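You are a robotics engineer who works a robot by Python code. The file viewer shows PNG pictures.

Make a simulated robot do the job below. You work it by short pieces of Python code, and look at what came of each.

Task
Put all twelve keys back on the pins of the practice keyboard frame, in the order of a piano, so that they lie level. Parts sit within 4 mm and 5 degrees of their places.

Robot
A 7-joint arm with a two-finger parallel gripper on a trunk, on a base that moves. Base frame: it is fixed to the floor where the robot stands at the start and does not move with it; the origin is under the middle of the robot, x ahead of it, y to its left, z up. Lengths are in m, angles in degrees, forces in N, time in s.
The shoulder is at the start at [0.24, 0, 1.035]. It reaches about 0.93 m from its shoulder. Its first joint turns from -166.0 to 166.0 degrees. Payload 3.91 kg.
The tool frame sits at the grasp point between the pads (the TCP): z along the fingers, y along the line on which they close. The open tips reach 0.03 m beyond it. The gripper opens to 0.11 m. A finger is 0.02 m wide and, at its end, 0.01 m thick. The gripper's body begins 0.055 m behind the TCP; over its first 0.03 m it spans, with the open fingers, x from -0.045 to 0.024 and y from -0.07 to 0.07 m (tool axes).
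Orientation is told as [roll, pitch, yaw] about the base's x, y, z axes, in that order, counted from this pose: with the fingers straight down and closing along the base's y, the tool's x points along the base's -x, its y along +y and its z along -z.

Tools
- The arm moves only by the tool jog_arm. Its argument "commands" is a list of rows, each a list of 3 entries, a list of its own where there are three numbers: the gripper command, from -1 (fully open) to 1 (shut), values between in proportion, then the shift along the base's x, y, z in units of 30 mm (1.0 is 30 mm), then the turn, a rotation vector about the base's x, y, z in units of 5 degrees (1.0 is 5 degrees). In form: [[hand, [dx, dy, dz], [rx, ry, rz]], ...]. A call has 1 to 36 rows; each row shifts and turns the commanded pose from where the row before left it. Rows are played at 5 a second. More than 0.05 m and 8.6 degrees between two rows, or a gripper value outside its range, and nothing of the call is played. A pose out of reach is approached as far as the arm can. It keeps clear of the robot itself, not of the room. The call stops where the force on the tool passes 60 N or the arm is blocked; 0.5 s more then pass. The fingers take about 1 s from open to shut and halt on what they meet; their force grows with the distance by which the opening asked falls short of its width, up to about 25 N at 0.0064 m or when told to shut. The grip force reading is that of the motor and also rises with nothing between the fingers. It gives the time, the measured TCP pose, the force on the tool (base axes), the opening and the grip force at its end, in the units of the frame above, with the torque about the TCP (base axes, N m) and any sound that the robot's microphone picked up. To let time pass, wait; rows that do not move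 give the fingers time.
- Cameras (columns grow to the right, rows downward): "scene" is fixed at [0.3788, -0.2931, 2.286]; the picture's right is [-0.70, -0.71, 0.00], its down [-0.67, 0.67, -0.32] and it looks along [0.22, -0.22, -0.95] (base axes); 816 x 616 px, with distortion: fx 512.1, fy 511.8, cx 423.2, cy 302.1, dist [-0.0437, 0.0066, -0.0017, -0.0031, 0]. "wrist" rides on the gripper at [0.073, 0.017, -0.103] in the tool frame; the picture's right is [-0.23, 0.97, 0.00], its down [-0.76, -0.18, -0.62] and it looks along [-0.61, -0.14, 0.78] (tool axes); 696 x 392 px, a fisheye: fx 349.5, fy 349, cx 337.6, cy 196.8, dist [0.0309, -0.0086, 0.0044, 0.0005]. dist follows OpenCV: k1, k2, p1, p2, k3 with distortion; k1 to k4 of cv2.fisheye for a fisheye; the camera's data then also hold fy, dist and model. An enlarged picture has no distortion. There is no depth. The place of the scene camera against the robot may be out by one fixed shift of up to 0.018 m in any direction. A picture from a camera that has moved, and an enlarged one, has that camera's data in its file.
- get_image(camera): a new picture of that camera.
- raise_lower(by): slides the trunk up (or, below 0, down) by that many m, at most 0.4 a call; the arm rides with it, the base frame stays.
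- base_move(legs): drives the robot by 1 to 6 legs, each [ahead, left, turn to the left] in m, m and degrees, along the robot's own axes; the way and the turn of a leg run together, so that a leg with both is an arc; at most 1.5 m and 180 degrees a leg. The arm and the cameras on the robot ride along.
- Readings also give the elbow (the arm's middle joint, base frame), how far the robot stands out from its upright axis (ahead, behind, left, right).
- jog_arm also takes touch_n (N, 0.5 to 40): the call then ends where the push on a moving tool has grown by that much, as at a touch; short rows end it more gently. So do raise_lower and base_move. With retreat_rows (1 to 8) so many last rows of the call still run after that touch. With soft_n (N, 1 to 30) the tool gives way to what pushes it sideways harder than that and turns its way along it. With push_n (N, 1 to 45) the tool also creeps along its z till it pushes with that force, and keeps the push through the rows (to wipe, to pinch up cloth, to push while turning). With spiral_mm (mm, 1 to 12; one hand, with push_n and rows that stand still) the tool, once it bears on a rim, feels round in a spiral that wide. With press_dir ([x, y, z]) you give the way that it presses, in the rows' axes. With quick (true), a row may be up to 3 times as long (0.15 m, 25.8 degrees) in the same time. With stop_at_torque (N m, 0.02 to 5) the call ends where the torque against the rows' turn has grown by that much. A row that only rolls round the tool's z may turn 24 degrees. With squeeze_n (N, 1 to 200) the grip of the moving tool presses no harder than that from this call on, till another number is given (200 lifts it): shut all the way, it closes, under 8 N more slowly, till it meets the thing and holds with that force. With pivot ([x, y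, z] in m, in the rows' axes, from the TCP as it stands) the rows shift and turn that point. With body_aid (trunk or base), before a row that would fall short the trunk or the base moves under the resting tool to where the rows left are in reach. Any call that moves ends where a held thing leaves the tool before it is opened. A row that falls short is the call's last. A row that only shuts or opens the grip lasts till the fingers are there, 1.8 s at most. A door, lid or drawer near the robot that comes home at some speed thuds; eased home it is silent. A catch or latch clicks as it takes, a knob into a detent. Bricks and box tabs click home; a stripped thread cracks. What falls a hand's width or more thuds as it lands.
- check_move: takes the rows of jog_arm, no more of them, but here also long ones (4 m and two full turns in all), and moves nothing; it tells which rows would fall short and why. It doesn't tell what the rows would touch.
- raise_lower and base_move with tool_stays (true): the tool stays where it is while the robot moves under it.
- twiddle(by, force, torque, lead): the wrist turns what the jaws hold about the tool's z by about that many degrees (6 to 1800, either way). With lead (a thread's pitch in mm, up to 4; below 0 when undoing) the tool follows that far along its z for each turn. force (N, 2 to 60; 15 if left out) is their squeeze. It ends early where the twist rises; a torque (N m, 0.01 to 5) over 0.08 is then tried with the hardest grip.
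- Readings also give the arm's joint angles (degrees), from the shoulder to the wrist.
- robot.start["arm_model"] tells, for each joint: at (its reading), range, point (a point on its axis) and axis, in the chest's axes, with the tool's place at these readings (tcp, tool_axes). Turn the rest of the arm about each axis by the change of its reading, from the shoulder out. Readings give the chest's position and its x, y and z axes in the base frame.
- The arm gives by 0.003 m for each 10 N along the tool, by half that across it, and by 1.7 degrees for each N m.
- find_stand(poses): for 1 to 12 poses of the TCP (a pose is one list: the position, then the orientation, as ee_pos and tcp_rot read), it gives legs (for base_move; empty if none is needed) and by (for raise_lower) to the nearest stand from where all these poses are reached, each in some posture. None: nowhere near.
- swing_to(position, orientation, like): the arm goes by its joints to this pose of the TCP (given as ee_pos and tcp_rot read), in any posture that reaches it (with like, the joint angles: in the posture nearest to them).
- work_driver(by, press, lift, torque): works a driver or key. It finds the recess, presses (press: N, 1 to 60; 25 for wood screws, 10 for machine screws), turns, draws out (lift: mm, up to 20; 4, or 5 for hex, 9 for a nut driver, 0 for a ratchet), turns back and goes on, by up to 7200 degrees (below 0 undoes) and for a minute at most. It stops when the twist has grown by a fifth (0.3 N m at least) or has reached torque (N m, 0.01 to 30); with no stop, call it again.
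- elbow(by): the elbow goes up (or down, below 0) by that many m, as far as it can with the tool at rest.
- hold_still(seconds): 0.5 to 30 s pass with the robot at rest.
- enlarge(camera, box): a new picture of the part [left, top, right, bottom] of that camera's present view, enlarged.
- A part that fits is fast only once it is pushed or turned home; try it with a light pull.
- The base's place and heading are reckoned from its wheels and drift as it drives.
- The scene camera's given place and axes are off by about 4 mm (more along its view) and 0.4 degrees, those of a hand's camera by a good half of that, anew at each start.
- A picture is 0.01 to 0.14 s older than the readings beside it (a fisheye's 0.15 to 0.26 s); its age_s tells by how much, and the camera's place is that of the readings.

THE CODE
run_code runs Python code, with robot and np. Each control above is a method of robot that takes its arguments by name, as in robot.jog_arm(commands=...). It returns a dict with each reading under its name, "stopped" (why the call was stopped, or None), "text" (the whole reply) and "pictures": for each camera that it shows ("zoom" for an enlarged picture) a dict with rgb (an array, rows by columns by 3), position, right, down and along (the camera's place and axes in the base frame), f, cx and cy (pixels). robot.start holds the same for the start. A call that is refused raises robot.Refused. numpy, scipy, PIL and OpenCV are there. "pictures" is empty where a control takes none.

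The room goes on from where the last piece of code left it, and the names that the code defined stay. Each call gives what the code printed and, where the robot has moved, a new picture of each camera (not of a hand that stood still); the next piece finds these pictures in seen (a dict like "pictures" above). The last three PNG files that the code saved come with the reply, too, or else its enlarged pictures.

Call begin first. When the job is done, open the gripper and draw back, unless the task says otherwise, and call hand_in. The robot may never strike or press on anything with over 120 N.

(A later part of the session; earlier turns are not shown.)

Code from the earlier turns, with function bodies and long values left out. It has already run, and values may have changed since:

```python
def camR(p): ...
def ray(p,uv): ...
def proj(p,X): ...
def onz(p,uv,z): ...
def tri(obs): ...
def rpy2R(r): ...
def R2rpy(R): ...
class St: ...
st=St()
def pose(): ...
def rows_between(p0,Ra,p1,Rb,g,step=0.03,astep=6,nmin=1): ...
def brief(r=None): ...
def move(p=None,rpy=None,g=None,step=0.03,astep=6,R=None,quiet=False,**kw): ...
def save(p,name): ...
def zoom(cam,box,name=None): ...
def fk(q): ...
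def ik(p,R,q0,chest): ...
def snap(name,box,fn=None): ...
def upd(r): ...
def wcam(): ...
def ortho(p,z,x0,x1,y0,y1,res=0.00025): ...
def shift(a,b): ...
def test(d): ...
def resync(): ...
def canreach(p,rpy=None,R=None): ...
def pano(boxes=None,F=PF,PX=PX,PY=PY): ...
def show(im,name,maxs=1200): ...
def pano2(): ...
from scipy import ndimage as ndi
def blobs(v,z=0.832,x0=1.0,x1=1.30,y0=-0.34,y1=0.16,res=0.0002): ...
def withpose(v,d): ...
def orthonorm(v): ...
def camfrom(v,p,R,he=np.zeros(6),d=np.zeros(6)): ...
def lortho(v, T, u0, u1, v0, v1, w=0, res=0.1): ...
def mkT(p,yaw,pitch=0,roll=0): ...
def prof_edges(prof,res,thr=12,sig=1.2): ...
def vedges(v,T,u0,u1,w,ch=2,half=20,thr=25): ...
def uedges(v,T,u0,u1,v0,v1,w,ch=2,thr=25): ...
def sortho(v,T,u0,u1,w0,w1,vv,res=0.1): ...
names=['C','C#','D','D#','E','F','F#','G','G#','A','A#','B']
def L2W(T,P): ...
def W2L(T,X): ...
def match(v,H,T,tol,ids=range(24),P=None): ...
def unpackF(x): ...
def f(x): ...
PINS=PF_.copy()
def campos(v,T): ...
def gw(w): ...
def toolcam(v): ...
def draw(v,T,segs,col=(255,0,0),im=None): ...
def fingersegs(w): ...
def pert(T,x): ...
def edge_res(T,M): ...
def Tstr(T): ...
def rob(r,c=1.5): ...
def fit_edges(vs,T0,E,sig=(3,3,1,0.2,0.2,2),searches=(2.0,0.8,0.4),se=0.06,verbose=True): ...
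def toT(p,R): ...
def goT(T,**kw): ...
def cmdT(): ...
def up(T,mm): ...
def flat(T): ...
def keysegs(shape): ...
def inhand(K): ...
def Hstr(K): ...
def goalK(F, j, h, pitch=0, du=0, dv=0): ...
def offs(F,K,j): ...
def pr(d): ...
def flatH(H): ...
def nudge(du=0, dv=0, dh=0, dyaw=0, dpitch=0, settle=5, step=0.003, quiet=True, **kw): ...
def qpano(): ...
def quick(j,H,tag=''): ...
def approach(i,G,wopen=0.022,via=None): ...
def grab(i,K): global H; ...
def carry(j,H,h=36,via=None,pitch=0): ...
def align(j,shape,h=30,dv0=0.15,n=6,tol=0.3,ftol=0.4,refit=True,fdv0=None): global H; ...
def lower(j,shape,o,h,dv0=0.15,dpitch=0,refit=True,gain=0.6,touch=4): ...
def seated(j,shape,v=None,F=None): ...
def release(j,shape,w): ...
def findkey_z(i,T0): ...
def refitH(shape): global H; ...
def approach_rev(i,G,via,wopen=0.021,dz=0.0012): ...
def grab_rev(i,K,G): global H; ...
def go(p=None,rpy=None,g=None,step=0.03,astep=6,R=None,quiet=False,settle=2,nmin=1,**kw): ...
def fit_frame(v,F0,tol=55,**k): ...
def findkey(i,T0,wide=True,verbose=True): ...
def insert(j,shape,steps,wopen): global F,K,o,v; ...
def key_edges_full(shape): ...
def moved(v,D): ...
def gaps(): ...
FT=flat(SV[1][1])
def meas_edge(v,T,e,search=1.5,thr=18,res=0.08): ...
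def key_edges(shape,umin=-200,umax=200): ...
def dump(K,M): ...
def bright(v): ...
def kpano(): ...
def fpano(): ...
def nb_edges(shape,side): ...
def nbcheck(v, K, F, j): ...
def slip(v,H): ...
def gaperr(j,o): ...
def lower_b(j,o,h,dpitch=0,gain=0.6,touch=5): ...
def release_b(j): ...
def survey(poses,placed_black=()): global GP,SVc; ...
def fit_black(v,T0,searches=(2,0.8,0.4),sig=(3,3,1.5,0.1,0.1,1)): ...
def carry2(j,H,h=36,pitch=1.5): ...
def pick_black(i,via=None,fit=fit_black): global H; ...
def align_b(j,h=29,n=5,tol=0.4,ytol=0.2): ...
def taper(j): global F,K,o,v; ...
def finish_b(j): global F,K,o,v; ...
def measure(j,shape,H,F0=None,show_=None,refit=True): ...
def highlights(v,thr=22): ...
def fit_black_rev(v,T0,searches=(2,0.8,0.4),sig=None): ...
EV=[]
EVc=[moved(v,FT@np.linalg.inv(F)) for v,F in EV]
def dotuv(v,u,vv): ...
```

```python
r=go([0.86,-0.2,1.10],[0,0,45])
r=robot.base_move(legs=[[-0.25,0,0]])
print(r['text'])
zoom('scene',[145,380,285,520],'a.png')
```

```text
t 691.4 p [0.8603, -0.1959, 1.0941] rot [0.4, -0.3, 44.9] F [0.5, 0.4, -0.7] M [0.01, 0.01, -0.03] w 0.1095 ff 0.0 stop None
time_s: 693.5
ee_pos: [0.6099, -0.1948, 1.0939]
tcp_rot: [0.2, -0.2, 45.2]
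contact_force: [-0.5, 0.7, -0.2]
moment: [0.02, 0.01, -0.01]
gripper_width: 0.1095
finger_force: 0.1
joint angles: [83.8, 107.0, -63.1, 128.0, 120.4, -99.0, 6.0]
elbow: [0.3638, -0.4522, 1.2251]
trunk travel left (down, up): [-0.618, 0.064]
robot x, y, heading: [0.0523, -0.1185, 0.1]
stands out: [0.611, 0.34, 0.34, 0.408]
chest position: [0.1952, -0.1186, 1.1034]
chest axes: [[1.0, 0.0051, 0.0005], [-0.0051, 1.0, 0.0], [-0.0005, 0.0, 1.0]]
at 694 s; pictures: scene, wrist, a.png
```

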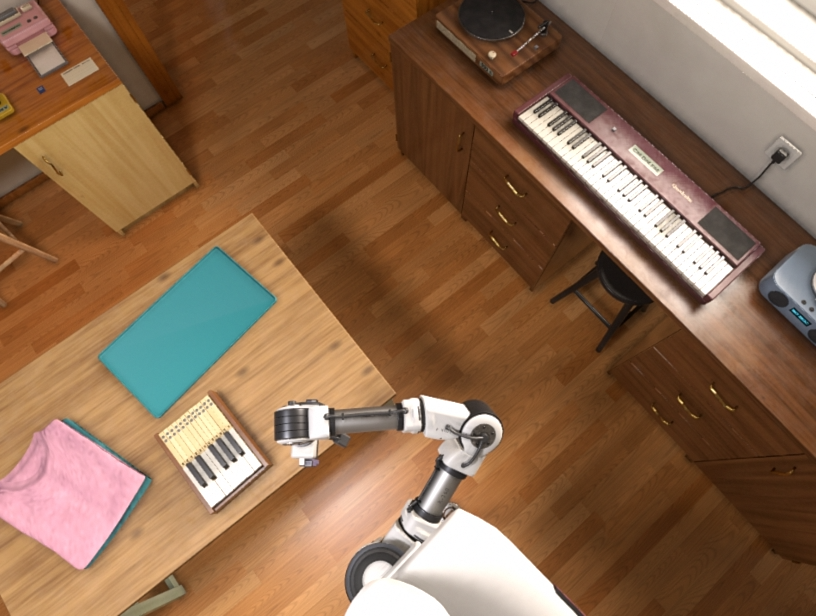

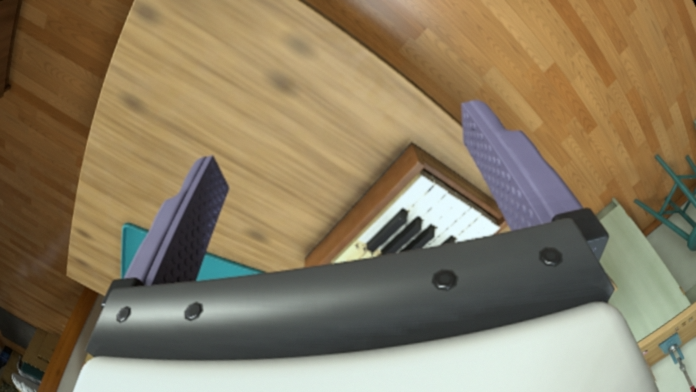

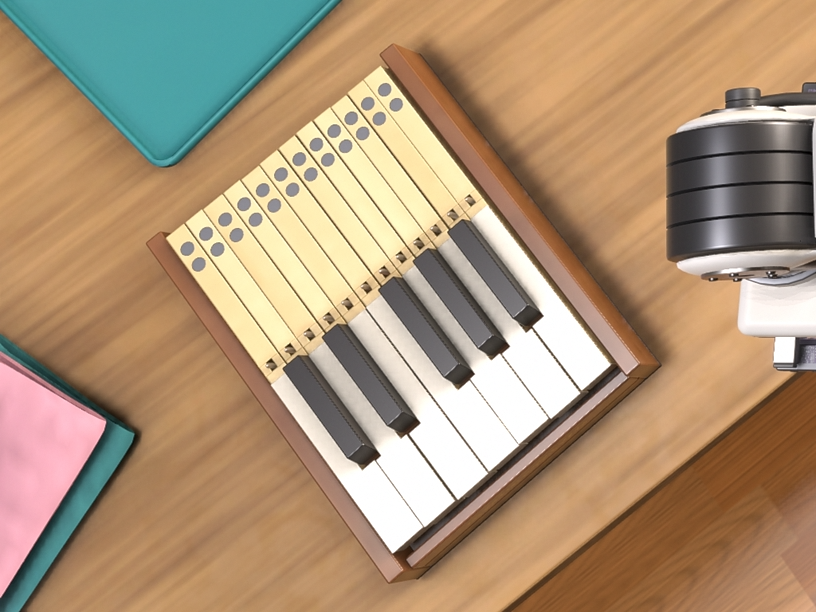

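Request:
hand_in()

```text
Handed in.
```

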